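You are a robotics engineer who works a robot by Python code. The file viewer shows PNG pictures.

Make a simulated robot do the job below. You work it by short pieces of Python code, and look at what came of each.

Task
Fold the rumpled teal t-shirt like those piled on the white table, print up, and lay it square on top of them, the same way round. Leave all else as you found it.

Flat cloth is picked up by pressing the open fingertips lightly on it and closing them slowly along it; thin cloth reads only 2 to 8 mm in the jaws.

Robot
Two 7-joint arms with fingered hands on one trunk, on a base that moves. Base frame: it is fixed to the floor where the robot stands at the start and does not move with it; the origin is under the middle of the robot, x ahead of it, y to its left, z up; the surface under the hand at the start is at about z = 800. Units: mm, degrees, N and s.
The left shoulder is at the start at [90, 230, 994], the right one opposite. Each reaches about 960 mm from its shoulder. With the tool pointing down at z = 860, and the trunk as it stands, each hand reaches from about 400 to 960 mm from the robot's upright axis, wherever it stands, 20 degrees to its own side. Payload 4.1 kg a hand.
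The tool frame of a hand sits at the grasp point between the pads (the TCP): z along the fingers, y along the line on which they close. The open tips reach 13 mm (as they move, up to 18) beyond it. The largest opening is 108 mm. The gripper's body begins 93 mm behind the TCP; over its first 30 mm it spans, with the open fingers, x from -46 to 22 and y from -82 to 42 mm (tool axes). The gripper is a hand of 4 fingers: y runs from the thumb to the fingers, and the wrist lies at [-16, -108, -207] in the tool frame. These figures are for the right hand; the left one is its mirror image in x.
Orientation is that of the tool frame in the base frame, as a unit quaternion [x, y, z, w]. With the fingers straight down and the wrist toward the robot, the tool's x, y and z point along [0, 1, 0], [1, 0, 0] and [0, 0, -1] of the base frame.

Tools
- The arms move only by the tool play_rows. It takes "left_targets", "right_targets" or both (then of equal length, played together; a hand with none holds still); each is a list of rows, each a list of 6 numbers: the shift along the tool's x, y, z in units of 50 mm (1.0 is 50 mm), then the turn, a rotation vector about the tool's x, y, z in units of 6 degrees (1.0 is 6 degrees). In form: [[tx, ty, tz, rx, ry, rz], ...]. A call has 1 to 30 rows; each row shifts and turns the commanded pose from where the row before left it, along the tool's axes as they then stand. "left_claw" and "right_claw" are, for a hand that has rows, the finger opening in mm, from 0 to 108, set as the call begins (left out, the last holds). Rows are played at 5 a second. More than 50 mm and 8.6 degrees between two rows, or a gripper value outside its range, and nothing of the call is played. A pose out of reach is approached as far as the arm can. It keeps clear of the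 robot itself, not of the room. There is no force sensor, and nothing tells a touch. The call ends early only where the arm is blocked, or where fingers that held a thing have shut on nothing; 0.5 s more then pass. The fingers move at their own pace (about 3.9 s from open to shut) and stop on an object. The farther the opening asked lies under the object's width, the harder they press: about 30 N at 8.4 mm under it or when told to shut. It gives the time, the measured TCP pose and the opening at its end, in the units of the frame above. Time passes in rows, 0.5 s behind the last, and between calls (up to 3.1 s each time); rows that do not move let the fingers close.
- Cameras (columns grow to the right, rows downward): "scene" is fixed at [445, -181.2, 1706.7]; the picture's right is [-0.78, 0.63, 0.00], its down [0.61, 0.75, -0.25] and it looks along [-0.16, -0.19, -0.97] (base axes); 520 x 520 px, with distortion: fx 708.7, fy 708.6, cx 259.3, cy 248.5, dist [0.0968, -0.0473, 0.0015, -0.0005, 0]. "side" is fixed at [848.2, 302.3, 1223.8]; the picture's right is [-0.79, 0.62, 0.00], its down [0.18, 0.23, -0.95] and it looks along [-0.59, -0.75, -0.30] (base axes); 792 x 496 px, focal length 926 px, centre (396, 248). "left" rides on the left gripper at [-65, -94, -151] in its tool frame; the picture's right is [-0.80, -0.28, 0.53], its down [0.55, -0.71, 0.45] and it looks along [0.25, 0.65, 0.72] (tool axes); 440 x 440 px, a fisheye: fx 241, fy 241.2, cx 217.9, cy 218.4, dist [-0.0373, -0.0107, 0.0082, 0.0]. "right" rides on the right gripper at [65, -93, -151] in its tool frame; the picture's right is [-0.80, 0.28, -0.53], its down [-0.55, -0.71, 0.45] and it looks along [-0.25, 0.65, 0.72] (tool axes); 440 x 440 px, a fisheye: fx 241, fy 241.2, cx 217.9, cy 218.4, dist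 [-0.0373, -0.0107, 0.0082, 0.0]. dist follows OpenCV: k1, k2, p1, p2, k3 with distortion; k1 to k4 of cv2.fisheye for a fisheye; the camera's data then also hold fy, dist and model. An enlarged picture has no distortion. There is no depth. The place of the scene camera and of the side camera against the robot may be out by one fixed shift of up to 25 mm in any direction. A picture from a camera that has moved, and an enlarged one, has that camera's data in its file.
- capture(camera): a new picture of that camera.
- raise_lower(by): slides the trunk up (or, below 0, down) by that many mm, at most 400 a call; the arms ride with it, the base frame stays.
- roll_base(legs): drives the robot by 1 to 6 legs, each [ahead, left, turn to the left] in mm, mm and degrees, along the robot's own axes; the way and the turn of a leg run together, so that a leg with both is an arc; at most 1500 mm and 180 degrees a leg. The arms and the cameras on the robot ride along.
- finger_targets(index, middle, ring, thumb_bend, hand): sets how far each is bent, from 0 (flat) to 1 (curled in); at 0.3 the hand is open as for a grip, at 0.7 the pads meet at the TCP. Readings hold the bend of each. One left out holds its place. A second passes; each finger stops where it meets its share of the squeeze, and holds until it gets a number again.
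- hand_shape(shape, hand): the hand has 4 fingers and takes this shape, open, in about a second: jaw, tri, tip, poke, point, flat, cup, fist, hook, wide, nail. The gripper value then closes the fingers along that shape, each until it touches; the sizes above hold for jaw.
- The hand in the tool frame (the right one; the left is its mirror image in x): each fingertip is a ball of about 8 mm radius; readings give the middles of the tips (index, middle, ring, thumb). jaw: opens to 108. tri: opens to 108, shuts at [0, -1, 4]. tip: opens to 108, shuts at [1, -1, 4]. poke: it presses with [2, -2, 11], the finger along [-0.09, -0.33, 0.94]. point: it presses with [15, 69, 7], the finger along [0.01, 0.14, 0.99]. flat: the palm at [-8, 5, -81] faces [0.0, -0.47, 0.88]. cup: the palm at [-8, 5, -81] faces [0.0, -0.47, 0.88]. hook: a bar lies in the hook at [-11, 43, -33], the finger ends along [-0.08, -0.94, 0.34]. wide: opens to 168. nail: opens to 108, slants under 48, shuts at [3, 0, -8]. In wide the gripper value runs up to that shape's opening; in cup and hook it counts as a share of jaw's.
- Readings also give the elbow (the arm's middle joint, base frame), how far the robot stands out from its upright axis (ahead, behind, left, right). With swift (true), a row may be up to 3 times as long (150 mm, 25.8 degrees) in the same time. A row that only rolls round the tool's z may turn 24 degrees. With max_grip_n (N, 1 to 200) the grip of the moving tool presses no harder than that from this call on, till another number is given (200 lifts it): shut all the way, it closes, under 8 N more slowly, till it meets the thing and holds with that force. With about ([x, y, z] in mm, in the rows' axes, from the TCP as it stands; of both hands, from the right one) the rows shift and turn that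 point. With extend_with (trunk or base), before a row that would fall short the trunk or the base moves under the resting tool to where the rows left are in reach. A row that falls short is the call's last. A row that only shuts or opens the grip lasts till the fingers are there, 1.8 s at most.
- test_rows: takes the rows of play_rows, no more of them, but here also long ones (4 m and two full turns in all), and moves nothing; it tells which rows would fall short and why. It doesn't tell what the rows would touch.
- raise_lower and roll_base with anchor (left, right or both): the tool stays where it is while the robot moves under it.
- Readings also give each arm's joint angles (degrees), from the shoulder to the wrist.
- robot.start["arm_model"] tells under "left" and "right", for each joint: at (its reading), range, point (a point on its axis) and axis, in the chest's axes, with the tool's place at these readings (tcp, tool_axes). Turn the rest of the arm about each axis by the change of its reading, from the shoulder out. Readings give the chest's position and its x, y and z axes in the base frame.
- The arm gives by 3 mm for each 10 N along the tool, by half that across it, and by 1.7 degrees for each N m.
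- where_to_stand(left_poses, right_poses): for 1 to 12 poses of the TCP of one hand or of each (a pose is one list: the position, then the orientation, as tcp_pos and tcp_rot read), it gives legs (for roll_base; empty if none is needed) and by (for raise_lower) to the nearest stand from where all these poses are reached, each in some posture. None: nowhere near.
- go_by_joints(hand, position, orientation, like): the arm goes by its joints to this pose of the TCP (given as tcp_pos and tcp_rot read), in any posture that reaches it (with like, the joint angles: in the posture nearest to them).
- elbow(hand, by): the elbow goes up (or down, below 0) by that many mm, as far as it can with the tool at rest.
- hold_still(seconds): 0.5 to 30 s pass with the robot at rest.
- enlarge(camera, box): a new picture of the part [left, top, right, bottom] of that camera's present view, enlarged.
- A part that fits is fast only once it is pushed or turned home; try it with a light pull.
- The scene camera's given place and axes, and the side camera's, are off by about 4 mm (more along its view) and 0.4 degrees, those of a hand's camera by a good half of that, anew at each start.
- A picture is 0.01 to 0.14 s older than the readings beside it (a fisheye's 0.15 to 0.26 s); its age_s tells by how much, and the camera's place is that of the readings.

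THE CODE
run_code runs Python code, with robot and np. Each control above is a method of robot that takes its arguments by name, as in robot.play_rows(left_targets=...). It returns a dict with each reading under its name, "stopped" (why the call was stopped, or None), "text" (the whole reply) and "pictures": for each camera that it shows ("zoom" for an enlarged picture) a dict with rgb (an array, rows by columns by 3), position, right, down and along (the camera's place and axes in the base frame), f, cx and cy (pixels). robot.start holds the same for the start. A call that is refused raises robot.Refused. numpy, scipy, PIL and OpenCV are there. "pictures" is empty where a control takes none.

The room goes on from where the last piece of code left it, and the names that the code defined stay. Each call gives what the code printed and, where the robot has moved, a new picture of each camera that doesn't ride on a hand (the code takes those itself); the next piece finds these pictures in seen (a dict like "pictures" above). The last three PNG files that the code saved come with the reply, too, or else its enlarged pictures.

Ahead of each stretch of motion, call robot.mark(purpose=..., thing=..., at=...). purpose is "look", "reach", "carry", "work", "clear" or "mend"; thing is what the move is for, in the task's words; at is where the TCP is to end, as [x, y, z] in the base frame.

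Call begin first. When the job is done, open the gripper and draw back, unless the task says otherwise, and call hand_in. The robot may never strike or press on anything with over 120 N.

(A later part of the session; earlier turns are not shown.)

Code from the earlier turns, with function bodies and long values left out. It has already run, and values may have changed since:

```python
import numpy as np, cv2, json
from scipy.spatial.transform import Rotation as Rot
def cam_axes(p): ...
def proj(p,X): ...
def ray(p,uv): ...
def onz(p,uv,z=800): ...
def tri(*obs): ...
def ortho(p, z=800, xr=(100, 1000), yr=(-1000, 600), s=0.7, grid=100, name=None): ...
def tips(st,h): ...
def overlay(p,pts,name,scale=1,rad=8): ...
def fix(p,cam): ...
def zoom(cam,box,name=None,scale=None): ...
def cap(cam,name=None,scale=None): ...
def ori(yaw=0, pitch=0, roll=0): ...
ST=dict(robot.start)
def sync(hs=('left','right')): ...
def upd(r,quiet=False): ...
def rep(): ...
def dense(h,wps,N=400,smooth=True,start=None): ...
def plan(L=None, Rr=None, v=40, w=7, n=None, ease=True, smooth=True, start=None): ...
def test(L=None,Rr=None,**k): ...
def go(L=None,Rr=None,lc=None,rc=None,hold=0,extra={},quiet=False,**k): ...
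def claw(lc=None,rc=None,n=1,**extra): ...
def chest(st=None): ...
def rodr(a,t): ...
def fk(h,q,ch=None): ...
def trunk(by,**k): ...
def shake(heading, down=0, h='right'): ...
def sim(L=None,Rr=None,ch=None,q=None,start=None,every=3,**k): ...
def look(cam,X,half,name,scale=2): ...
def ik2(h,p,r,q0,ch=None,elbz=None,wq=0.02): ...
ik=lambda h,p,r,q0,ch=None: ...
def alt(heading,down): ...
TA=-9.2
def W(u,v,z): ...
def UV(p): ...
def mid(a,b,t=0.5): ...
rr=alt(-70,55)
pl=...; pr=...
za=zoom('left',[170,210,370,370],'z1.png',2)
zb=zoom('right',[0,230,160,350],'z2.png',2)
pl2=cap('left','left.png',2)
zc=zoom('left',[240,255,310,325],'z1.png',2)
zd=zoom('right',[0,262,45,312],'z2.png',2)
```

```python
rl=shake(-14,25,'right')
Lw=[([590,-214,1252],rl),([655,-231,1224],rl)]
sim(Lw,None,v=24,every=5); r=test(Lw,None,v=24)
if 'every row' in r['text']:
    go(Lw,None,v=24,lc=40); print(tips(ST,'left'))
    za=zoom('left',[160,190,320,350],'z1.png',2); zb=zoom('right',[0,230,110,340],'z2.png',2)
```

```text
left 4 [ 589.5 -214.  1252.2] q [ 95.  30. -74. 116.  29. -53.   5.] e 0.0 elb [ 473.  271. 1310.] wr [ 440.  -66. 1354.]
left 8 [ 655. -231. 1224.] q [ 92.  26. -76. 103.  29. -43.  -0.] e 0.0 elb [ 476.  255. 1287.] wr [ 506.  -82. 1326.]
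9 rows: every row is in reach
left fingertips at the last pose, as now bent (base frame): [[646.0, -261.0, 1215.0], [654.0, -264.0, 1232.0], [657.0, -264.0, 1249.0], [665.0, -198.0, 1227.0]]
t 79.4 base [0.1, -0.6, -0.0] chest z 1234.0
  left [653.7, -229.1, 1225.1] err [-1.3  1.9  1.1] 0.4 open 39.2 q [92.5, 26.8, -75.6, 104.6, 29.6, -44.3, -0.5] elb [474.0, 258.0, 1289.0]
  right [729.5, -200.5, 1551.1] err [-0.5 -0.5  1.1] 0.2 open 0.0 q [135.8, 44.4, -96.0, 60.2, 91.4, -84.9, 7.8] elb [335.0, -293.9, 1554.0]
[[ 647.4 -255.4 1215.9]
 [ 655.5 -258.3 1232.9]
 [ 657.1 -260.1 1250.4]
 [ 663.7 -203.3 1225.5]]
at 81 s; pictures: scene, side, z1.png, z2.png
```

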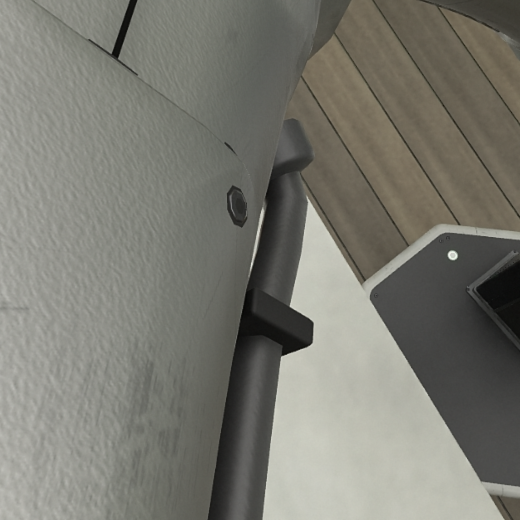

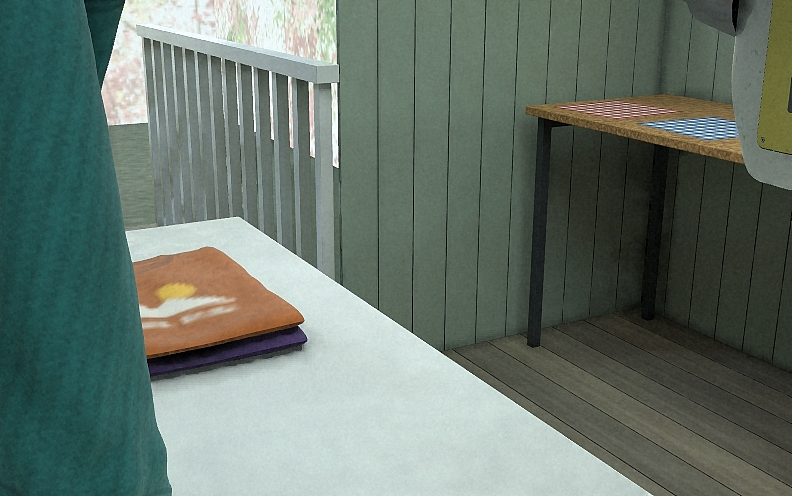

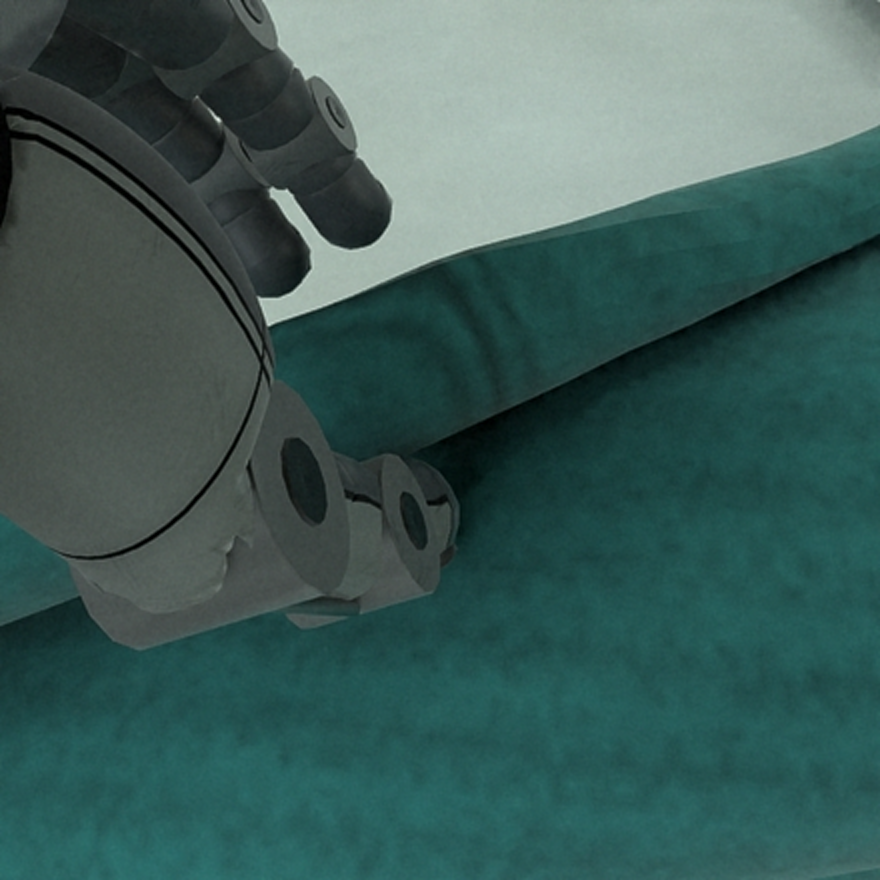

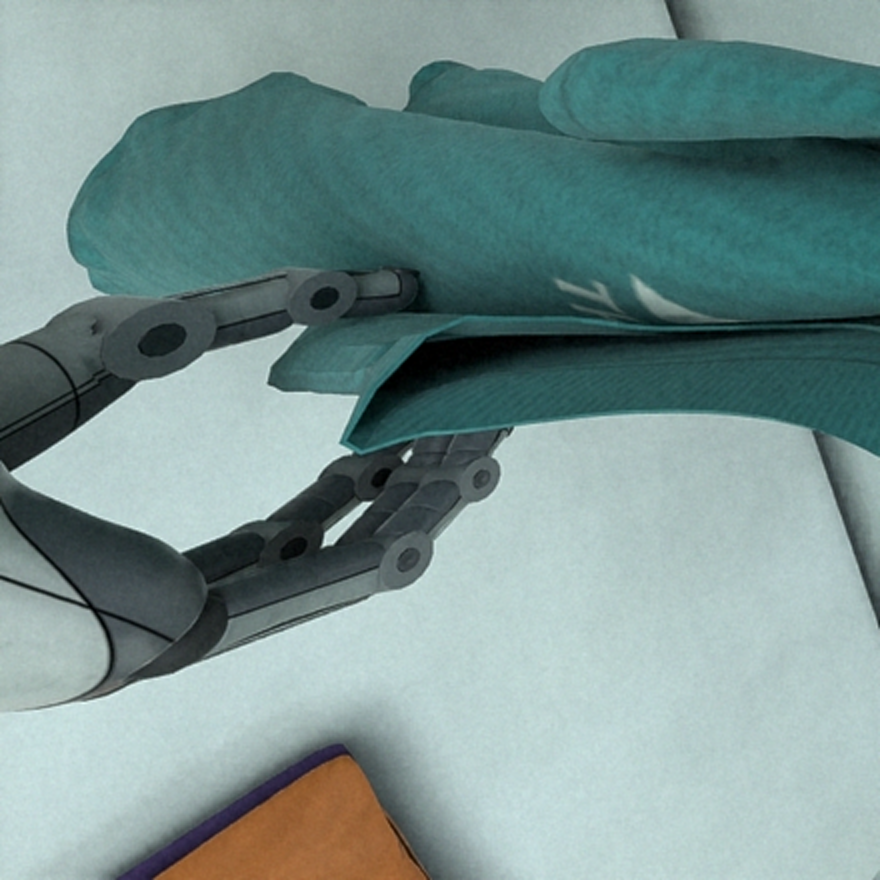

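```python
go([([658,-234,1224],rl)],None,lc=0,n=4,hold=5)
print(ST['left_fingertips'])
za=zoom('left',[160,190,320,350],'z1.png',2); zb=zoom('right',[0,230,110,340],'z2.png',2)
```

```text
t 85.0 base [0.1, -0.6, -0.0] chest z 1234.0
  left [657.3, -231.9, 1224.7] err [-0.7  2.1  0.7] 0.4 open 0.0 q [92.6, 26.3, -75.7, 103.6, 29.8, -43.8, -0.8] elb [474.0, 254.0, 1289.0]
  right [730.0, -200.4, 1551.0] err [ 0.  -0.4  1. ] 0.2 open 0.0 q [135.7, 44.3, -96.0, 60.1, 91.4, -84.9, 7.7] elb [335.0, -293.9, 1554.0]
[[-10.3, 2.9, 5.0], [7.3, 5.3, 4.7], [26.9, 0.1, 0.1], [-0.1, -8.3, 4.7]]
at 85 s; pictures: scene, side, z1.png, z2.png
```

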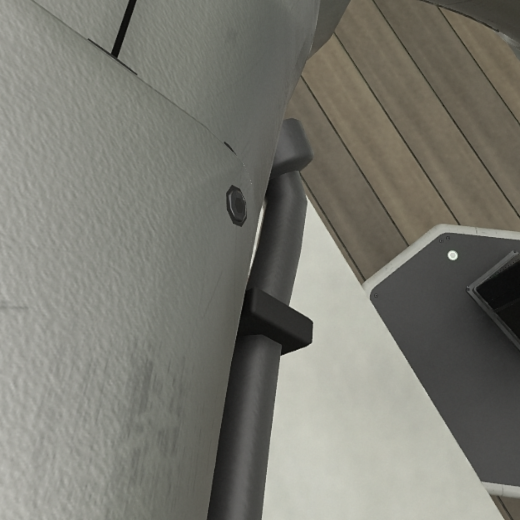

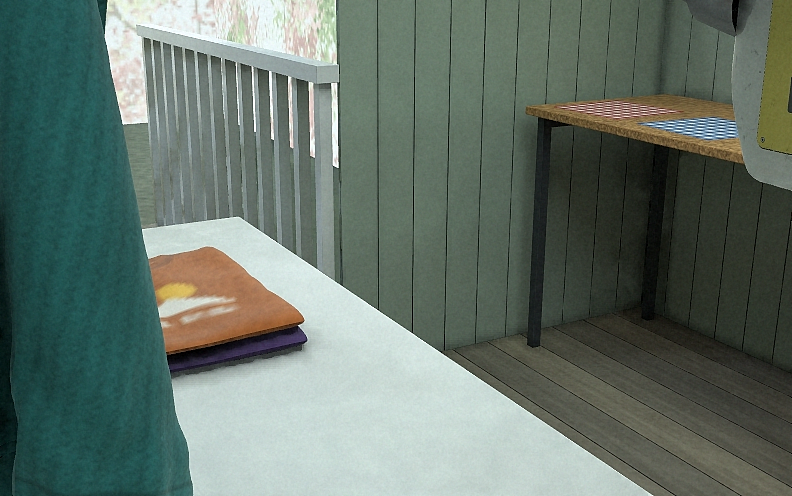

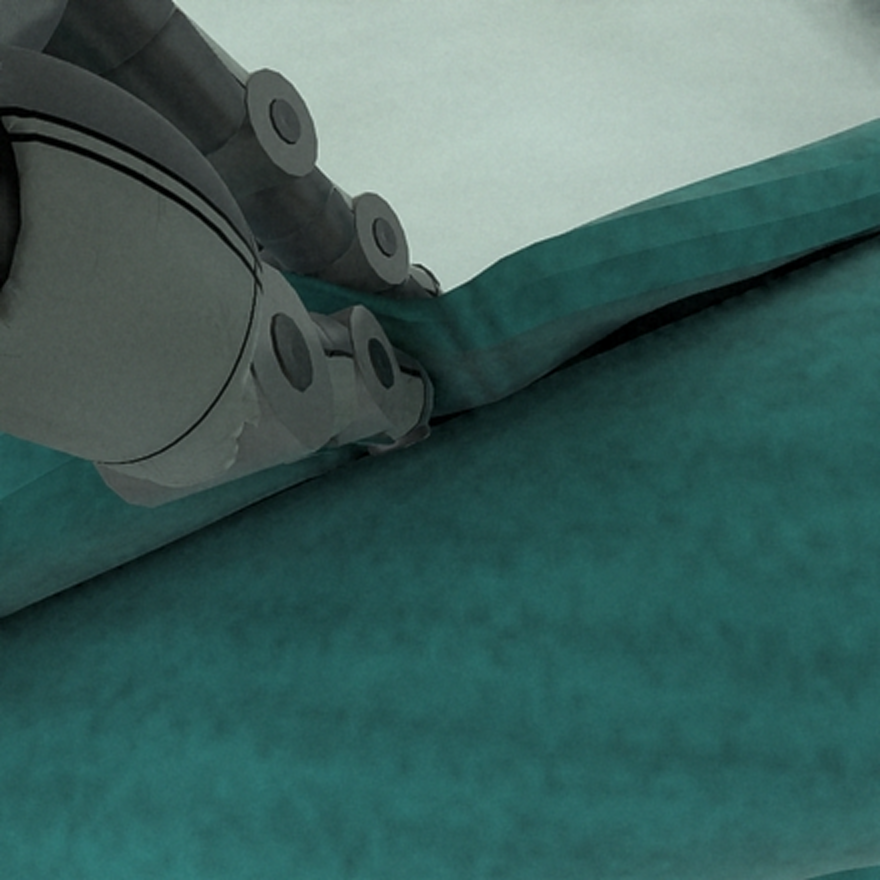

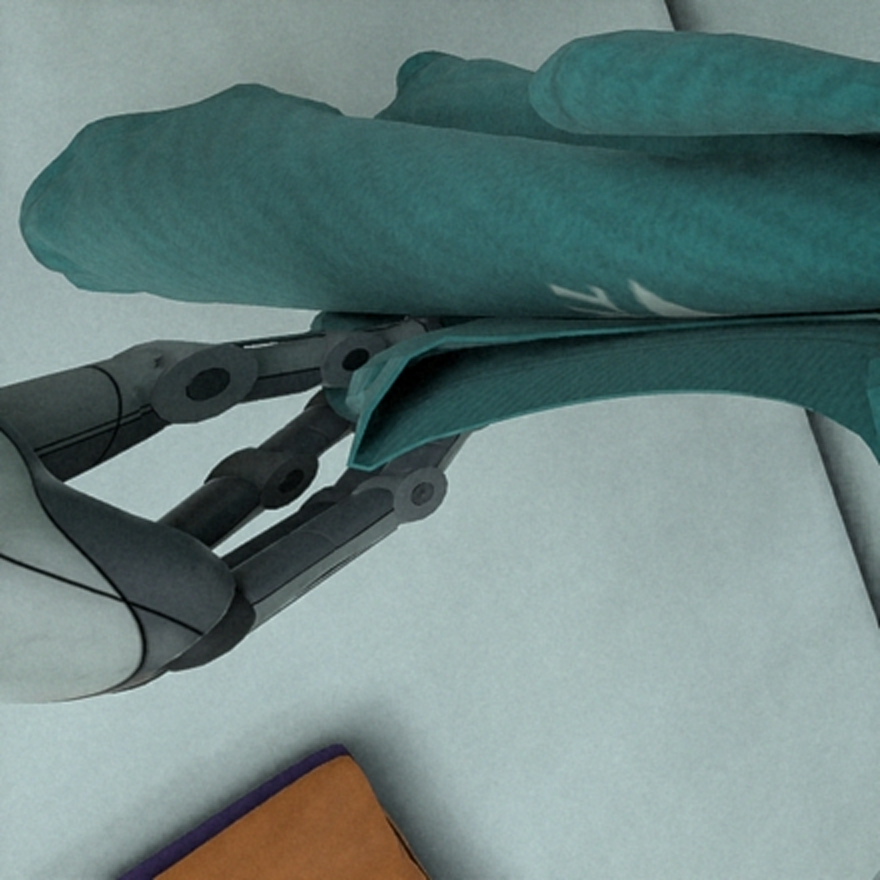

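```python
rlf=ori(-85,15); rrf=ori(-12,28)
Lw=[([545,-175,1300],mid(rl,rlf,.35)),([430,-105,1410],mid(rl,rlf,.75)),([378,-60,1520],rlf)]
Rw=[([735,-160,1545],mid(rr,rrf,.35)),([740,-105,1530],mid(rr,rrf,.75)),([740,-60,1520],rrf)]
pl_=plan(Lw,Rw,v=28,w=5)
print(np.linalg.norm(pl_['left']['P']-pl_['right']['P'],axis=1))
sim(Lw,Rw,v=28,w=5,every=4); r=test(Lw,Rw,v=28,w=5)
if 'every row' in r['text']:
    robot.mark(purpose='work',thing='teal t-shirt, spread by its shoulders',at=[378,-60,1520])
    go(Lw,Rw,v=28,w=5); print(ST['left_fingertips'],ST['right_fingertips'])
    pl=cap('left','left.png',2); pr=cap('right','right.png',2)
```

```text
[332.5 326.6 320.6 315.9 312.5 310.6 310.3 311.8 315.1 319.5 324.7 329.9 334.7 339.9 345.9 352.6 358.9 362. ]
left 3 [ 588.4 -198.7 1267.7] q [ 98.  33. -70. 115.  48. -50.   6.] e 0.0 elb [ 466.  287. 1341.] wr [ 463.  -51. 1398.]
left 7 [ 508.9 -154.5 1329. ] q [105.  41. -61. 122.  73. -55.  12.] e 0.0 elb [ 439.  327. 1400.] wr [ 420.   -5. 1486.]
left 11 [ 437.3 -110.3 1399.9] q [110.  48. -49. 121.  99. -60.  16.] e 0.0 elb [ 407.  361. 1441.] wr [ 390.   42. 1571.]
left 15 [ 389.   -71.3 1488.5] q [115.  51. -40. 110. 120. -68.  18.] e 0.0 elb [ 382.  373. 1473.] wr [ 380.   86. 1662.]
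left 17 [ 378.  -60. 1520.] q [117.  51. -38. 105. 125. -72.  19.] e 0.0 elb [ 375.  371. 1483.] wr [ 380.   99. 1692.]
right 3 [ 733.1 -176.8 1547.6] q [135.  45. -96.  64.  90. -81.  21.] e 0.0 elb [ 338. -299. 1553.] wr [ 584. -127. 1721.]
right 7 [ 736.8 -144.9 1541.6] q [135.  46. -96.  70.  86. -78.  38.] e 0.0 elb [ 337. -305. 1553.] wr [ 573. -107. 1705.]
right 11 [ 739.9 -109.7 1531.2] q [135.  46. -97.  76.  81. -76.  57.] e 0.0 elb [ 338. -306. 1551.] wr [ 562.  -80. 1681.]
right 15 [ 740.   -72.2 1522.5] q [135.  45. -97.  81.  76. -75.  74.] e 0.0 elb [ 342. -297. 1550.] wr [ 551.  -47. 1659.]
right 17 [ 740.  -60. 1520.] q [135.  44. -97.  82.  74. -76.  79.] e 0.0 elb [ 344. -292. 1550.] wr [ 548.  -36. 1652.]
18 rows: every row is in reach
left fingertips at the last pose, as now bent (base frame): [[368.0, -64.0, 1517.0], [385.0, -64.0, 1518.0], [404.0, -56.0, 1521.0], [376.0, -52.0, 1515.0]]
right fingertips at the last pose, as now bent (base frame): [[748.0, -52.0, 1518.0], [742.0, -71.0, 1517.0], [729.0, -86.0, 1520.0], [736.0, -59.0, 1514.0]]
t 90.1 base [0.1, -0.6, -0.0] chest z 1233.7
  left [377.8, -58.8, 1520.7] err [-0.2  1.2  0.7] 0.3 open 0.0 q [117.9, 52.7, -39.3, 105.2, 126.3, -70.7, 18.4] elb [362.9, 376.0, 1491.0]
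  right [740.2, -60.8, 1519.9] err [ 0.2 -0.8 -0.1] 0.3 open 0.0 q [135.9, 43.9, -98.2, 81.5, 75.1, -75.5, 79.2] elb [336.0, -292.0, 1554.0]
[[-10.3, 2.9, 5.0], [7.2, 3.7, 4.7], [26.9, 0.1, 0.1], [-1.5, -7.6, 5.1]] [[10.2, 4.5, 4.6], [-10.0, 1.1, 4.2], [-27.3, -4.8, -3.0], [1.2, -7.1, 3.0]]
at 92 s; pictures: scene, side, left.png, right.png
```

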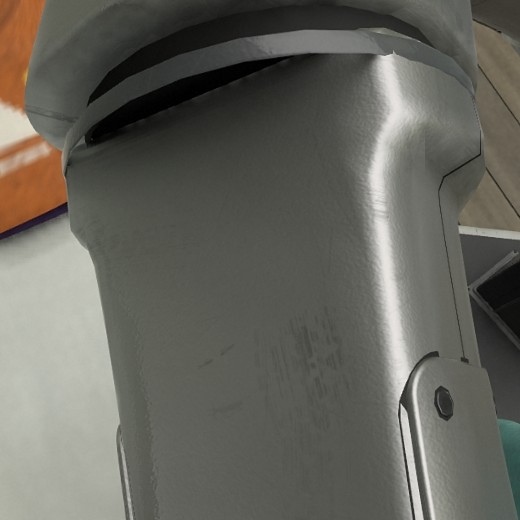

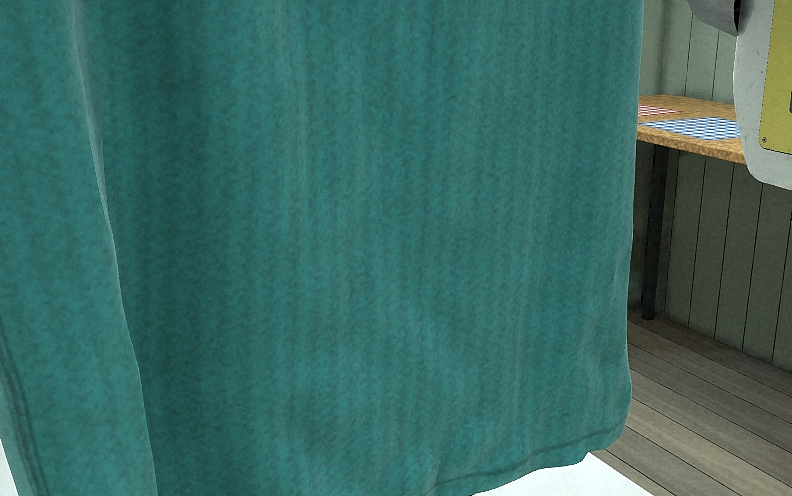

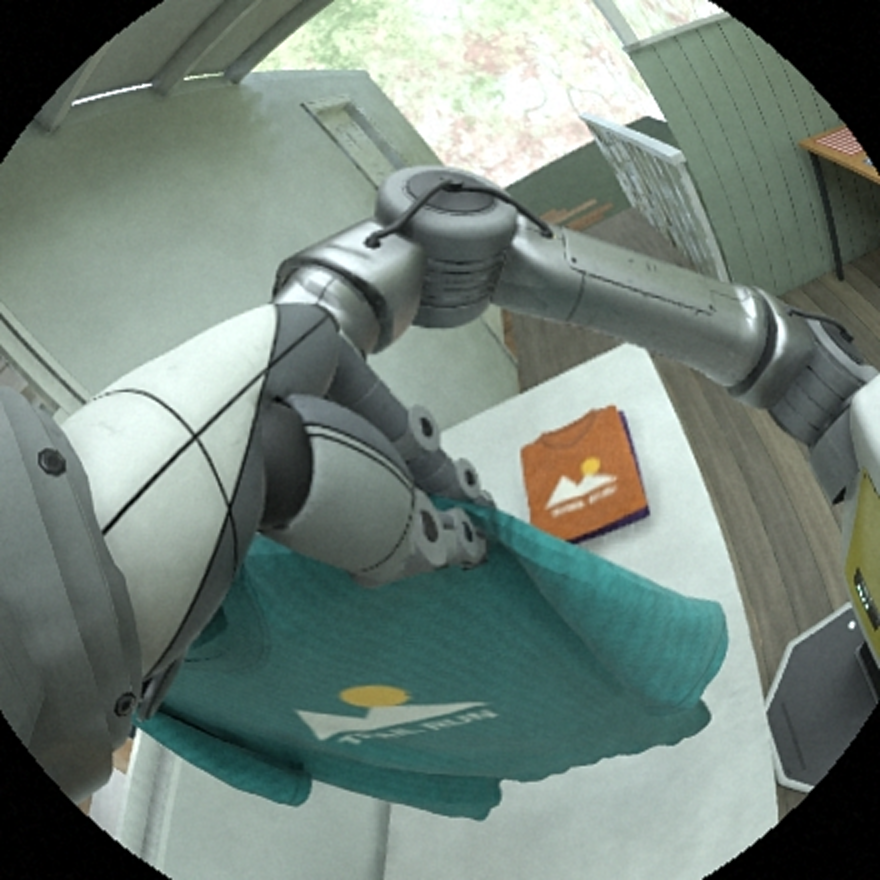

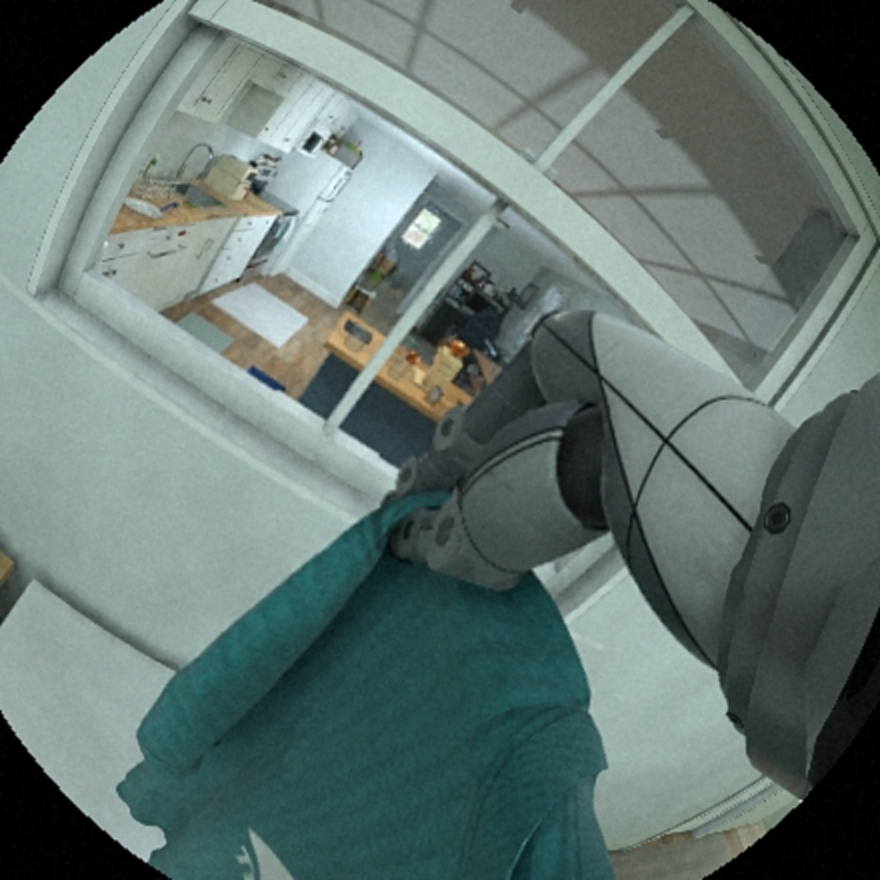

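```python
zs=cap('side')
print('near hem corner',tri((zs,(622,432)),(pl,(706,730))))
def ony(p,uv,y):
    d=ray(p,uv); o=np.array(p['position'],float); return o+d*(y-o[1])/d[1]
print(ony(zs,(470,492),-60),ony(zs,(585,462),-60),ony(zs,(622,432),-60))
print('far hem',tri((pl,(484,818)),(pr,(118,793))))
print('far sleeve',tri((pl,(305,795)),(pr,(145,750))))
rrf=ori(-58,10)
Lw=[([378,-190,1520],rlf)]; Rw=[([742,-190,1520],rrf)]
sim(Lw,Rw,v=28,w=5,every=4); r=test(Lw,Rw,v=28,w=5)
```

```text
near hem corner (array([355. , -50.4, 900.6]), [2.6724125822249722, 2.672412582224981])
[498.6 -60.  902.7] [386.6 -60.  884. ] [346.5 -60.  894.6]
far hem (array([744.5, -13.8, 881.2]), [1.4054524404311277, 1.4054524404310844])
far sleeve (array([ 696.5,   -3.4, 1309.6]), [5.795592821072084, 5.7955928210721215])
left 3 [ 378.  -100.2 1520. ] q [120.  47. -42. 103. 123. -69.  20.] e 0.0 elb [ 375.  342. 1499.] wr [ 380.   59. 1692.]
left 7 [ 378.  -149.8 1520. ] q [123.  41. -45.  99. 120. -67.  21.] e 0.0 elb [ 379.  300. 1509.] wr [ 380.    9. 1692.]
left 11 [ 378. -190. 1520.] q [125.  36. -47.  95. 117. -66.  21.] e 0.0 elb [ 379.  264. 1516.] wr [ 380.  -31. 1692.]
right 3 [ 740.6 -100.2 1520. ] q [ 136.   41. -100.   73.   80.  -85.   81.] e 0.0 elb [ 343. -269. 1553.] wr [ 571.  -39. 1669.]
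right 7 [ 741.4 -149.8 1520. ] q [ 135.   35. -103.   57.   86.  -97.   81.] e 0.0 elb [ 357. -233. 1544.] wr [ 612.  -54. 1690.]
right 11 [ 742. -190. 1520.] q [ 131.   21. -107.   22.   88. -105.   69.] e 0.3 elb [ 386. -150. 1499.] wr [ 652.  -78. 1705.]
12 rows: left hand would fall short: row 6, 7 (row 6: the arm would meet the other arm; short by 5.0 mm and 0.0 degrees; the last pose is in reach with the trunk moved by 100.0 mm; with extend_with the robot looks for a place from which the rows are in reach)
left fingertips at the last pose, as now bent (base frame): [[368.0, -194.0, 1517.0], [385.0, -193.0, 1517.0], [404.0, -186.0, 1521.0], [376.0, -182.0, 1514.0]]
right fingertips at the last pose, as now bent (base frame): [[753.0, -190.0, 1516.0], [734.0, -198.0, 1516.0], [716.0, -200.0, 1522.0], [739.0, -185.0, 1516.0]]
at 93 s; pictures: scene, side
```

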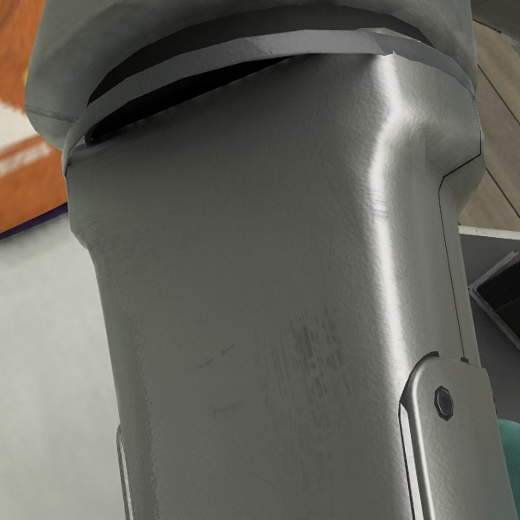

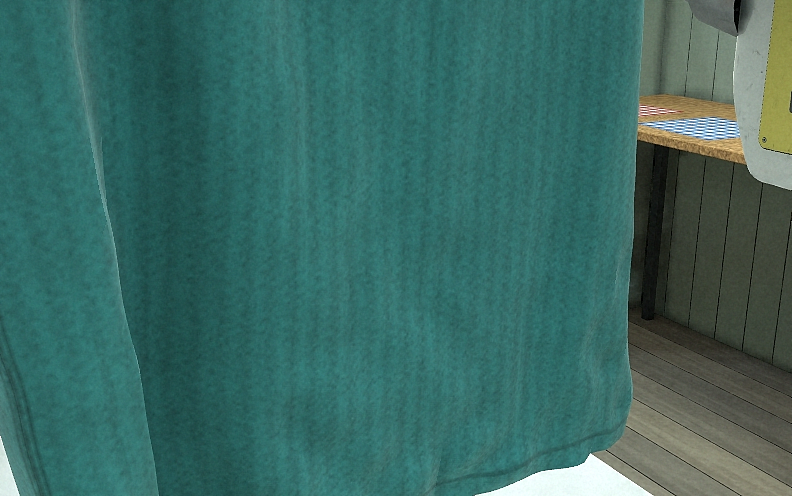

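```python
rlf=ori(-72,28); rrf=ori(-55,12)
Lw=[([378,-170,1465],rlf)]; Rw=[([742,-170,1465],rrf)]
r=test(Lw,Rw,v=28,w=5)
Lw2=Lw+[([378,-140,1390],rlf),([378,110,1145],rlf)]; Rw2=Rw+[([742,-140,1390],rrf),([742,110,1145],ori(-45,15))]
sim(Lw2,Rw2,v=28,w=5,every=4); r=test(Lw2,Rw2,v=28,w=5)
```

```text
11 rows: every row is in reach
left fingertips at the last pose, as now bent (base frame): [[369.0, -177.0, 1463.0], [386.0, -172.0, 1464.0], [403.0, -160.0, 1466.0], [375.0, -165.0, 1458.0]]
right fingertips at the last pose, as now bent (base frame): [[753.0, -169.0, 1462.0], [735.0, -178.0, 1461.0], [717.0, -182.0, 1466.0], [739.0, -165.0, 1461.0]]
left 3 [ 378.  -129.1 1512.8] q [121.  47. -46. 108. 115. -61.  28.] e 0.0 elb [ 374.  340. 1501.] wr [ 365.   42. 1672.]
left 7 [ 378.  -165.8 1486.7] q [121.  47. -52. 116. 100. -51.  44.] e 0.0 elb [ 376.  335. 1500.] wr [ 345.   17. 1629.]
left 11 [ 378.  -156.6 1424.7] q [115.  49. -56. 129.  81. -47.  59.] e 0.0 elb [ 390.  359. 1469.] wr [ 334.   32. 1557.]
left 15 [ 378.  -102.4 1330.4] q [ 89.  43. -39. 143.  70. -65.  58.] e 0.2 elb [ 448.  373. 1312.] wr [ 334.   86. 1462.]
left 19 [ 378.   -33.6 1249.3] q [  61.    4.   -4.  143.   75. -114.   31.] e 40.6 elb [ 432.  197. 1072.] wr [ 388.  138. 1408.]
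left 23 [ 378.    52.9 1178.7] q [ 44.  31.  -2. 143.  96. -90.  16.] e 63.9 elb [ 367.  399. 1030.] wr [ 430.  241. 1328.]
left 26 [ 378.  110. 1145.] q [ 121.   90. -112.  143.  163.  -16.  -55.] e 41.5 elb [ 216.  556. 1428.] wr [ 396.  307. 1284.]
right 3 [ 741.1 -129.1 1512.8] q [ 136.   45. -101.   77.   79.  -84.   82.] e 0.0 elb [ 339. -294. 1552.] wr [ 572.  -66. 1662.]
right 7 [ 741.9 -165.8 1486.7] q [ 134.   39. -104.   66.   85.  -96.   87.] e 0.0 elb [ 357. -264. 1541.] wr [ 614.  -67. 1656.]
right 11 [ 742.  -156.6 1424.7] q [ 130.   36. -105.   66.   88. -101.   97.] e 0.0 elb [ 378. -246. 1521.] wr [ 643.  -44. 1605.]
right 15 [ 742.  -102.4 1330.4] q [ 126.   34. -105.   77.   87.  -98.  111.] e 0.0 elb [ 397. -237. 1497.] wr [ 638.    8. 1509.]
right 19 [ 742.   -33.6 1249.3] q [ 122.   26. -105.   79.   85.  -95.  119.] e 0.0 elb [ 419. -195. 1463.] wr [ 630.   73. 1425.]
right 23 [ 742.    52.9 1178.7] q [ 118.   13. -106.   71.   83.  -94.  122.] e 0.0 elb [ 430. -123. 1413.] wr [ 623.  156. 1352.]
right 26 [ 742.  110. 1145.] q [ 116.    3. -106.   60.   83.  -93.  120.] e 0.0 elb [ 424.  -67. 1372.] wr [ 619.  210. 1317.]
27 rows: every row is in reach
left fingertips at the last pose, as now bent (base frame): [[369.0, 104.0, 1143.0], [385.0, 108.0, 1144.0], [403.0, 120.0, 1146.0], [375.0, 116.0, 1138.0]]
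right fingertips at the last pose, as now bent (base frame): [[754.0, 112.0, 1141.0], [738.0, 100.0, 1141.0], [720.0, 93.0, 1146.0], [740.0, 114.0, 1140.0]]
at 93 s; pictures: scene, side
```

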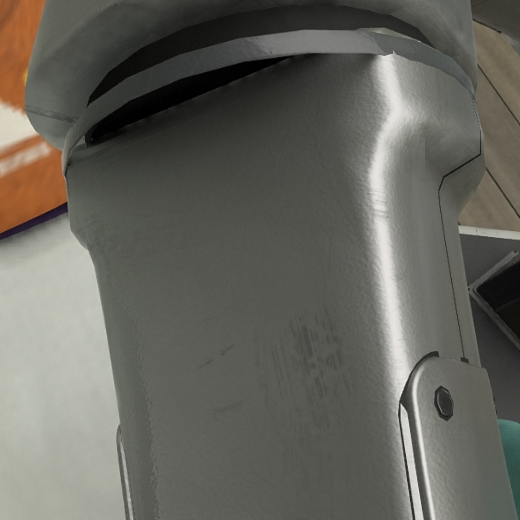

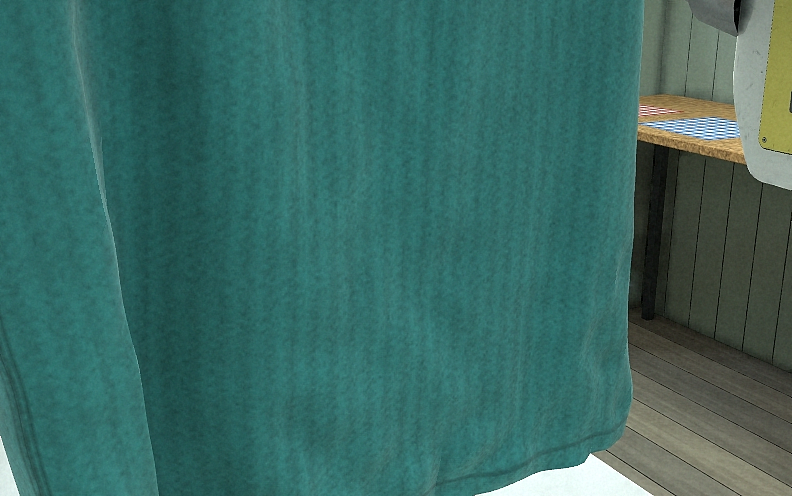

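```python
def roll(legs,**k):
    r=robot.roll_base(legs=[[float(x) for x in l] for l in legs],**k); upd(r,quiet=True)
    if 'anchor' not in k: sync()
    rep(); return r
def leg_to(u,v,hd=0):
    x,y,h=ST['robot x, y, heading']; g=W(u,v,0); dth=(TA+hd)-h
    d=Rot.from_euler('z',-(h+dth/2),degrees=True).apply([g[0]-x,g[1]-y,0])
    a=np.radians(dth/2); s=1 if abs(a)<1e-6 else a/np.sin(a)
    return [d[0]*s,d[1]*s,dth]
rlf=ori(-88,28); rrf=ori(-55,12)
Lw=[([380,-170,1485],rlf)]; Rw=[([744,-170,1485],rrf)]
Lw2=Lw+[([380,-140,1390],rlf),([380,110,1145],rlf)]; Rw2=Rw+[([744,-140,1390],rrf),([744,110,1145],ori(-45,15))]
sim(Lw2,None,v=28,w=5,every=4); r=test(Lw2,Rw2,v=28,w=5); print(leg_to(40,-245))
if 'every row' in r['text']:
    robot.mark(purpose='carry',thing='teal t-shirt, to be laid flat on the table',at=[float(x) for x in W(420,-415,1485)])
    go(Lw,Rw,v=28,w=5)
    roll([leg_to(40,-245)])
    print(UV(ST['left_tcp_pos']),UV(ST['right_tcp_pos']))
    pl=cap('left','left.png',2)
```

```text
left 3 [ 379.9 -163.2 1496.7] q [116.  44. -45. 109. 112. -53.  24.] e 0.0 elb [ 398.  325. 1475.] wr [ 388.   23. 1638.]
left 7 [ 380.  -146.2 1404.1] q [106.  49. -50. 126.  99. -41.  32.] e 0.0 elb [ 412.  371. 1423.] wr [ 389.   47. 1536.]
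left 11 [ 380.   -94.3 1313.2] q [ 95.  56. -53. 139.  89. -36.  34.] e 0.0 elb [ 404.  433. 1364.] wr [ 389.   99. 1445.]
left 15 [ 380.   -20.6 1231.9] q [  54.    4.    1.  143.   87. -109.   18.] e 16.0 elb [ 409.  215. 1030.] wr [ 412.  167. 1371.]
left 19 [ 380.    75.4 1163.2] q [112.  86. -97. 143. 163. -19. -57.] e 9.4 elb [ 250.  546. 1419.] wr [ 404.  268. 1296.]
left 21 [ 380.  110. 1145.] q [105.  92. -95. 143. 163. -23. -63.] e 6.9 elb [ 223.  568. 1396.] wr [ 400.  304. 1277.]
27 rows: left hand would fall short: row 23, 24 (row 23: joint 4, 5 at its end (1 is at the shoulder); short by 10.0 mm and 0.0 degrees; another posture of the arm reaches the last pose; with extend_with the robot looks for a place from which the rows are in reach)
left fingertips at the last pose, as now bent (base frame): [[369.0, 107.0, 1143.0], [386.0, 106.0, 1144.0], [405.0, 113.0, 1146.0], [377.0, 117.0, 1138.0]]
right fingertips at the last pose, as now bent (base frame): [[756.0, 112.0, 1141.0], [739.0, 100.0, 1141.0], [722.0, 94.0, 1146.0], [741.0, 114.0, 1140.0]]
[np.float64(20.096203510388687), np.float64(-247.09409848436215), -9.2]
at 93 s; pictures: scene, side
```

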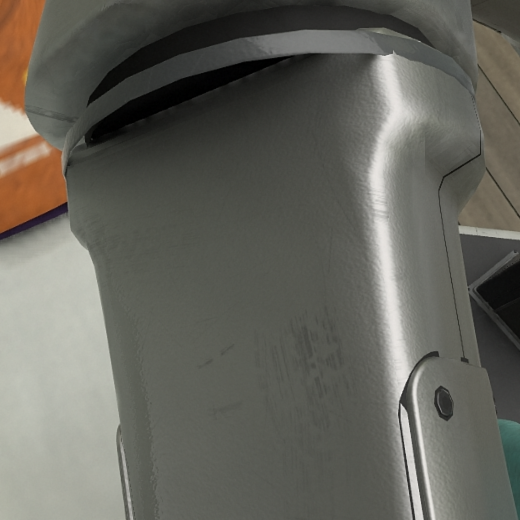

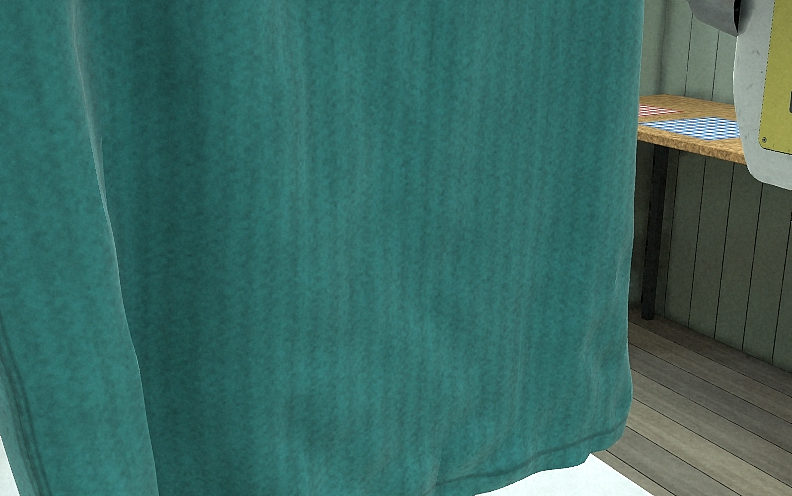

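```python
Lw=[([385,-170,1485],rlf)]; Rw=[([749,-170,1485],rrf)]
Lw2=Lw+[([385,-140,1390],ori(-88,28,-4)),([385,-20,1270],ori(-88,26,-14)),([385,110,1145],ori(-88,25,-18))]; Rw2=Rw+[([749,-140,1390],rrf),([749,-20,1270],ori(-52,13)),([749,110,1145],ori(-45,15))]
sim(Lw2,None,v=28,w=5,every=4); r=test(Lw2,Rw2,v=28,w=5)
if 'every row' in r['text']:
    robot.mark(purpose='carry',thing='teal t-shirt, to be laid flat on the table',at=[float(x) for x in W(420,-415,1485)])
    go(Lw,Rw,v=28,w=5)
    roll([leg_to(40,-245)])
    print(UV(ST['left_tcp_pos']),UV(ST['right_tcp_pos']))
    pl=cap('left','left.png',2)
```

```text
left 3 [ 384.5 -163.2 1496.8] q [116.  44. -45. 108. 112. -53.  23.] e 0.0 elb [ 399.  325. 1474.] wr [ 392.   23. 1638.]
left 7 [ 385.  -146.4 1404.2] q [106.  48. -49. 124. 102. -41.  31.] e 0.0 elb [ 415.  370. 1418.] wr [ 402.   47. 1535.]
left 11 [ 385.   -78.5 1320.6] q [ 93.  57. -48. 135. 106. -38.  27.] e 0.0 elb [ 400.  443. 1357.] wr [ 417.  113. 1452.]
left 15 [ 385.     5.4 1245.1] q [ 76.  68. -42. 141. 118. -39.  12.] e 0.0 elb [ 350.  519. 1296.] wr [ 430.  195. 1376.]
left 19 [ 385.    85.  1168.7] q [ 57.  77. -35. 141. 131. -42.  -9.] e 0.0 elb [ 278.  573. 1252.] wr [ 436.  273. 1299.]
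left 21 [ 385.  110. 1145.] q [ 51.  80. -33. 140. 134. -44. -17.] e 0.0 elb [ 255.  585. 1244.] wr [ 438.  297. 1275.]
27 rows: left hand would fall short: row 19, 20, 21, 22, 25 (row 19: the arm would meet the other arm; short by 23.0 mm and 1.0 degrees; another posture of the arm reaches the last pose; with extend_with the robot looks for a place from which the rows are in reach)
right hand would fall short: row 19 (row 19: the arm would meet the other arm; short by 11.0 mm and 0.0 degrees; another posture of the arm reaches the last pose; with extend_with the robot looks for a place from which the rows are in reach)
left fingertips at the last pose, as now bent (base frame): [[373.0, 107.0, 1146.0], [390.0, 106.0, 1141.0], [409.0, 113.0, 1138.0], [380.0, 117.0, 1139.0]]
right fingertips at the last pose, as now bent (base frame): [[761.0, 112.0, 1142.0], [745.0, 100.0, 1141.0], [727.0, 94.0, 1146.0], [747.0, 114.0, 1141.0]]
at 93 s; pictures: scene, side
```

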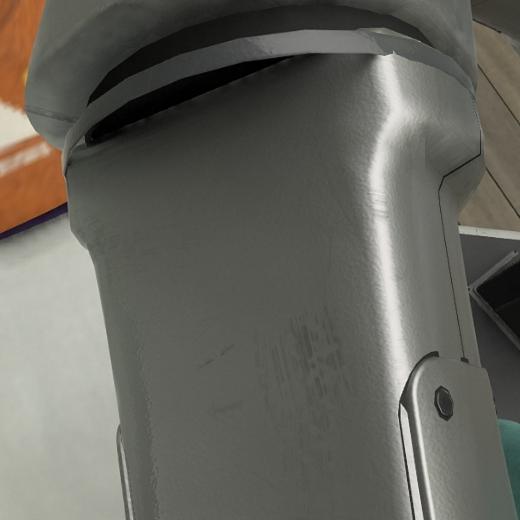

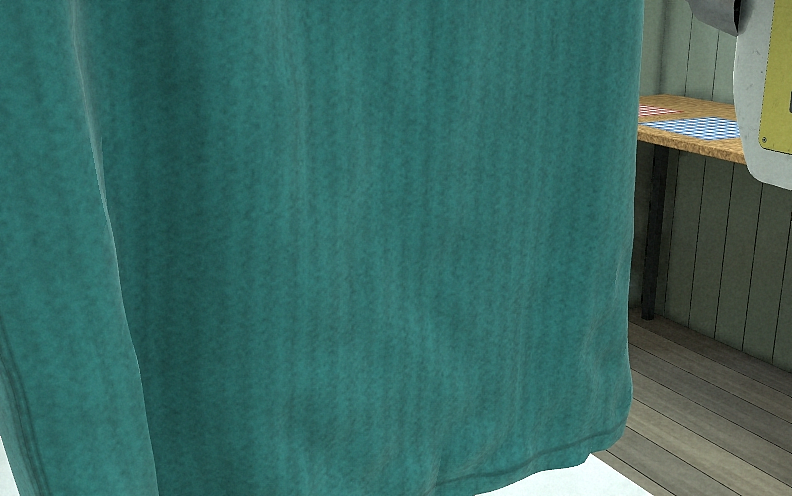

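```python
def T(yaw=0,pitch=0,roll=0): return ori(yaw+TA,pitch,roll)   # heading counted in the table's frame
def rel(wps,base):
    # waypoints meant for the base at (u,v,hd), put as they lie for the base where it stands now
    x,y,h=ST['robot x, y, heading']; Rn=Rot.from_euler('z',h,degrees=True); Rb=Rot.from_euler('z',TA+base[2],degrees=True); o=W(base[0],base[1],0)
    D=Rn*Rb.inv()
    return [(D.apply(np.array(p)-o)+np.array([x,y,0]),D*r) for p,r in wps]
uL,uR=425,789
def laywp(pts,hr):
    return [(W(uL,v,z),T(-85,25)) for v,z in pts],[(W(uR,v,z),T(h,p)) for (v,z),(h,p) in zip(pts,hr)]
for base in((0,-260,25),(0,-300,30),(-20,-240,35)):
    a_,b_=laywp([(-415,1485),(-385,1395),(-230,1245),(-75,1095)],[(-52,14),(-52,14),(-50,14),(-45,16)])
    print('BASE',base); sim(rel(a_,base),rel(b_,base),v=30,w=6,every=6); r=test(rel(a_,base),rel(b_,base),v=30,w=6)
```

```text
BASE (0, -260, 25)
left 5 [ 340.5 -211.7 1516.8] q [124.  34. -44.  97. 119. -61.  18.] e 0.0 elb [ 388.  251. 1507.] wr [ 368.  -45. 1679.]
left 11 [ 322.6 -301.7 1503.6] q [124.  21. -43.  87. 118. -57.   9.] e 0.0 elb [ 397.  168. 1488.] wr [ 379. -132. 1655.]
left 17 [ 322.5 -314.9 1459.4] q [117.  18. -43.  90. 117. -53.   2.] e 0.0 elb [ 422.  159. 1445.] wr [ 401. -146. 1601.]
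left 23 [ 360.1 -234.1 1320. ] q [100.  29. -50. 114. 111. -45.   2.] e 0.0 elb [ 464.  260. 1354.] wr [ 439.  -65. 1462.]
left 29 [ 412.6 -121.7 1211.6] q [ 81.  41. -50. 124. 114. -47. -13.] e 0.0 elb [ 452.  375. 1258.] wr [ 491.   47. 1353.]
left 35 [ 460.2  -19.5 1102.5] q [ 64.  50. -47. 122. 120. -54. -35.] e 0.0 elb [ 400.  456. 1179.] wr [ 539.  149. 1244.]
left 36 [ 463.5  -12.5 1095. ] q [ 63.  51. -47. 122. 121. -54. -37.] e 0.0 elb [ 396.  461. 1174.] wr [ 542.  156. 1237.]
right 5 [ 685.7 -292.4 1516.8] q [ 138.   65. -104.   93.   76.  -87.   82.] e 0.0 elb [ 277. -418. 1543.] wr [ 523. -210. 1663.]
right 11 [ 655.5 -440.8 1503.6] q [ 138.   70. -110.   85.   76.  -99.   85.] e 0.0 elb [ 265. -446. 1529.] wr [ 550. -310. 1667.]
right 17 [ 652.4 -468.7 1459.4] q [ 134.   66. -113.   79.   79. -108.   96.] e 0.0 elb [ 295. -429. 1521.] wr [ 602. -321. 1634.]
right 23 [ 690. -388. 1320.] q [ 124.   61. -113.   92.   82. -105.  117.] e 0.0 elb [ 340. -415. 1490.] wr [ 637. -241. 1495.]
right 29 [ 742.5 -275.5 1211.6] q [ 115.   46. -112.   87.   83. -101.  128.] e 0.0 elb [ 414. -335. 1444.] wr [ 683. -130. 1385.]
right 35 [ 790.1 -173.4 1102.5] q [ 106.   27. -112.   71.   80.  -97.  130.] e 0.0 elb [ 463. -237. 1363.] wr [ 720.  -28. 1272.]
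right 36 [ 793.4 -166.4 1095. ] q [ 106.   26. -112.   70.   80.  -96.  130.] e 0.0 elb [ 465. -229. 1356.] wr [ 723.  -21. 1264.]
37 rows: every row is in reach
left fingertips at the last pose, as now bent (base frame): [[451.0, -12.0, 1093.0], [467.0, -19.0, 1093.0], [488.0, -20.0, 1096.0], [463.0, -6.0, 1088.0]]
right fingertips at the last pose, as now bent (base frame): [[805.0, -169.0, 1092.0], [785.0, -173.0, 1091.0], [766.0, -172.0, 1096.0], [793.0, -162.0, 1091.0]]
BASE (0, -300, 30)
left 5 [ 335.6 -201.6 1517.2] q [123.  35. -43.  98. 120. -62.  18.] e 0.0 elb [ 389.  258. 1506.] wr [ 366.  -36. 1680.]
left 11 [ 314.6 -289.1 1505.8] q [123.  22. -42.  88. 120. -58.   7.] e 0.0 elb [ 399.  174. 1486.] wr [ 378. -123. 1658.]
left 17 [ 311.  -312.1 1481.1] q [118.  16. -38.  85. 122. -59.  -4.] e 0.0 elb [ 417.  144. 1448.] wr [ 404. -151. 1623.]
left 23 [ 348.4 -247.3 1337.7] q [101.  25. -46. 108. 116. -49.  -4.] e 0.0 elb [ 465.  233. 1353.] wr [ 441.  -86. 1480.]
left 29 [ 410.9 -139.  1230. ] q [ 82.  36. -46. 118. 118. -53. -18.] e 0.0 elb [ 462.  343. 1256.] wr [ 504.   22. 1372.]
left 35 [ 468.6  -39.1 1118.3] q [ 66.  45. -45. 116. 123. -61. -38.] e 0.0 elb [ 421.  423. 1174.] wr [ 562.  122. 1260.]
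left 37 [ 480.7  -18.2 1095. ] q [ 63.  46. -44. 114. 124. -63. -43.] e 0.0 elb [ 410.  435. 1161.] wr [ 574.  143. 1237.]
right 5 [ 674.2 -292.7 1517.2] q [ 139.   67. -104.   96.   76.  -88.   83.] e 0.0 elb [ 270. -424. 1544.] wr [ 511. -209. 1662.]
right 11 [ 635.6 -448.7 1505.8] q [ 140.   73. -110.   89.   75. -101.   86.] e 0.0 elb [ 250. -460. 1528.] wr [ 530. -316. 1667.]
right 17 [ 626.2 -494.1 1481.1] q [ 136.   67. -114.   77.   79. -112.   95.] e 0.0 elb [ 284. -435. 1526.] wr [ 589. -343. 1656.]
right 23 [ 663.7 -429.3 1337.7] q [ 126.   66. -114.   93.   82. -108.  116.] e 0.0 elb [ 319. -437. 1493.] wr [ 624. -278. 1512.]
right 29 [ 726.2 -321.  1230. ] q [ 117.   50. -112.   88.   84. -104.  128.] e 0.0 elb [ 399. -361. 1452.] wr [ 682. -171. 1404.]
right 35 [ 783.9 -221.1 1118.3] q [ 107.   32. -112.   72.   81.  -99.  131.] e 0.0 elb [ 458. -264. 1374.] wr [ 729.  -70. 1288.]
right 37 [ 795.9 -200.2 1095. ] q [ 104.   27. -113.   67.   81.  -98.  130.] e 0.0 elb [ 466. -240. 1351.] wr [ 738.  -49. 1264.]
38 rows: every row is in reach
left fingertips at the last pose, as now bent (base frame): [[468.0, -17.0, 1093.0], [484.0, -25.0, 1093.0], [504.0, -28.0, 1096.0], [481.0, -11.0, 1088.0]]
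right fingertips at the last pose, as now bent (base frame): [[807.0, -204.0, 1092.0], [787.0, -206.0, 1091.0], [769.0, -203.0, 1096.0], [796.0, -196.0, 1091.0]]
BASE (-20, -240, 35)
left 5 [ 321.5 -209.5 1518.7] q [125.  34. -44.  98. 119. -61.  21.] e 0.0 elb [ 381.  252. 1516.] wr [ 348.  -46. 1684.]
left 11 [ 284.  -322.7 1513.1] q [129.  19. -44.  85. 118. -58.  13.] e 0.0 elb [ 374.  143. 1510.] wr [ 339. -158. 1670.]
left 17 [ 267.6 -382.9 1501.7] q [129.   8. -40.  73. 119. -58.  -0.] e 0.0 elb [ 366.   77. 1484.] wr [ 350. -222. 1651.]
left 23 [ 264.7 -398.5 1480.5] q [125.   2. -36.  69. 122. -60. -11.] e 0.0 elb [ 374.   53. 1453.] wr [ 371. -246. 1622.]
left 29 [ 304.8 -341.3 1342.4] q [107.  11. -47.  96. 115. -49.  -8.] e 0.0 elb [ 448.  132. 1367.] wr [ 412. -189. 1484.]
left 35 [ 373.  -243.9 1240.5] q [ 91.  22. -51. 109. 115. -50. -17.] e 0.0 elb [ 477.  236. 1280.] wr [ 480.  -91. 1382.]
left 41 [ 435.7 -154.3 1134.7] q [ 75.  31. -52. 111. 118. -56. -33.] e 0.0 elb [ 464.  322. 1195.] wr [ 542.   -2. 1277.]
left 44 [ 459.3 -120.7 1095. ] q [ 70.  33. -51. 109. 119. -59. -40.] e 0.0 elb [ 452.  348. 1168.] wr [ 566.   32. 1237.]
right 5 [ 658.7 -290.7 1518.7] q [ 140.   70. -103.  101.   75.  -86.   82.] e 0.0 elb [ 256. -442. 1539.] wr [ 487. -218. 1660.]
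right 11 [ 599.6 -474.4 1513.1] q [ 142.   83. -108.   99.   72.  -97.   79.] e 0.0 elb [ 205. -507. 1504.] wr [ 468. -357. 1666.]
right 17 [ 569.9 -578.2 1501.7] q [ 141.   85. -112.   89.   69. -105.   80.] e 0.0 elb [ 205. -514. 1495.] wr [ 491. -432. 1667.]
right 23 [ 562.9 -607.3 1480.5] q [ 137.   80. -115.   79.   71. -113.   88.] e 0.0 elb [ 235. -496. 1500.] wr [ 539. -453. 1655.]
right 29 [ 603.  -550.1 1342.4] q [ 127.   80. -116.   97.   75. -109.  111.] e 0.0 elb [ 255. -508. 1470.] wr [ 577. -396. 1517.]
right 35 [ 671.2 -452.6 1240.5] q [ 117.   67. -115.   97.   79. -104.  126.] e 0.0 elb [ 337. -455. 1453.] wr [ 641. -299. 1415.]
right 41 [ 733.9 -363.1 1134.7] q [ 108.   51. -114.   89.   78.  -99.  134.] e 0.0 elb [ 415. -384. 1402.] wr [ 694. -208. 1305.]
right 44 [ 757.4 -329.5 1095. ] q [ 104.   44. -114.   83.   77.  -97.  135.] e 0.0 elb [ 440. -350. 1374.] wr [ 713. -174. 1264.]
45 rows: left hand would fall short: row 14, 15, 16, 17 (row 14: the arm would meet the robot's body; short by 10.0 mm and 3.0 degrees; another posture of the arm reaches the last pose; with extend_with the robot looks for a place from which the rows are in reach)
left fingertips at the last pose, as now bent (base frame): [[447.0, -118.0, 1093.0], [461.0, -128.0, 1093.0], [481.0, -133.0, 1096.0], [460.0, -114.0, 1088.0]]
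right fingertips at the last pose, as now bent (base frame): [[768.0, -334.0, 1092.0], [748.0, -335.0, 1092.0], [730.0, -330.0, 1097.0], [757.0, -325.0, 1091.0]]
at 93 s; pictures: scene, side
```

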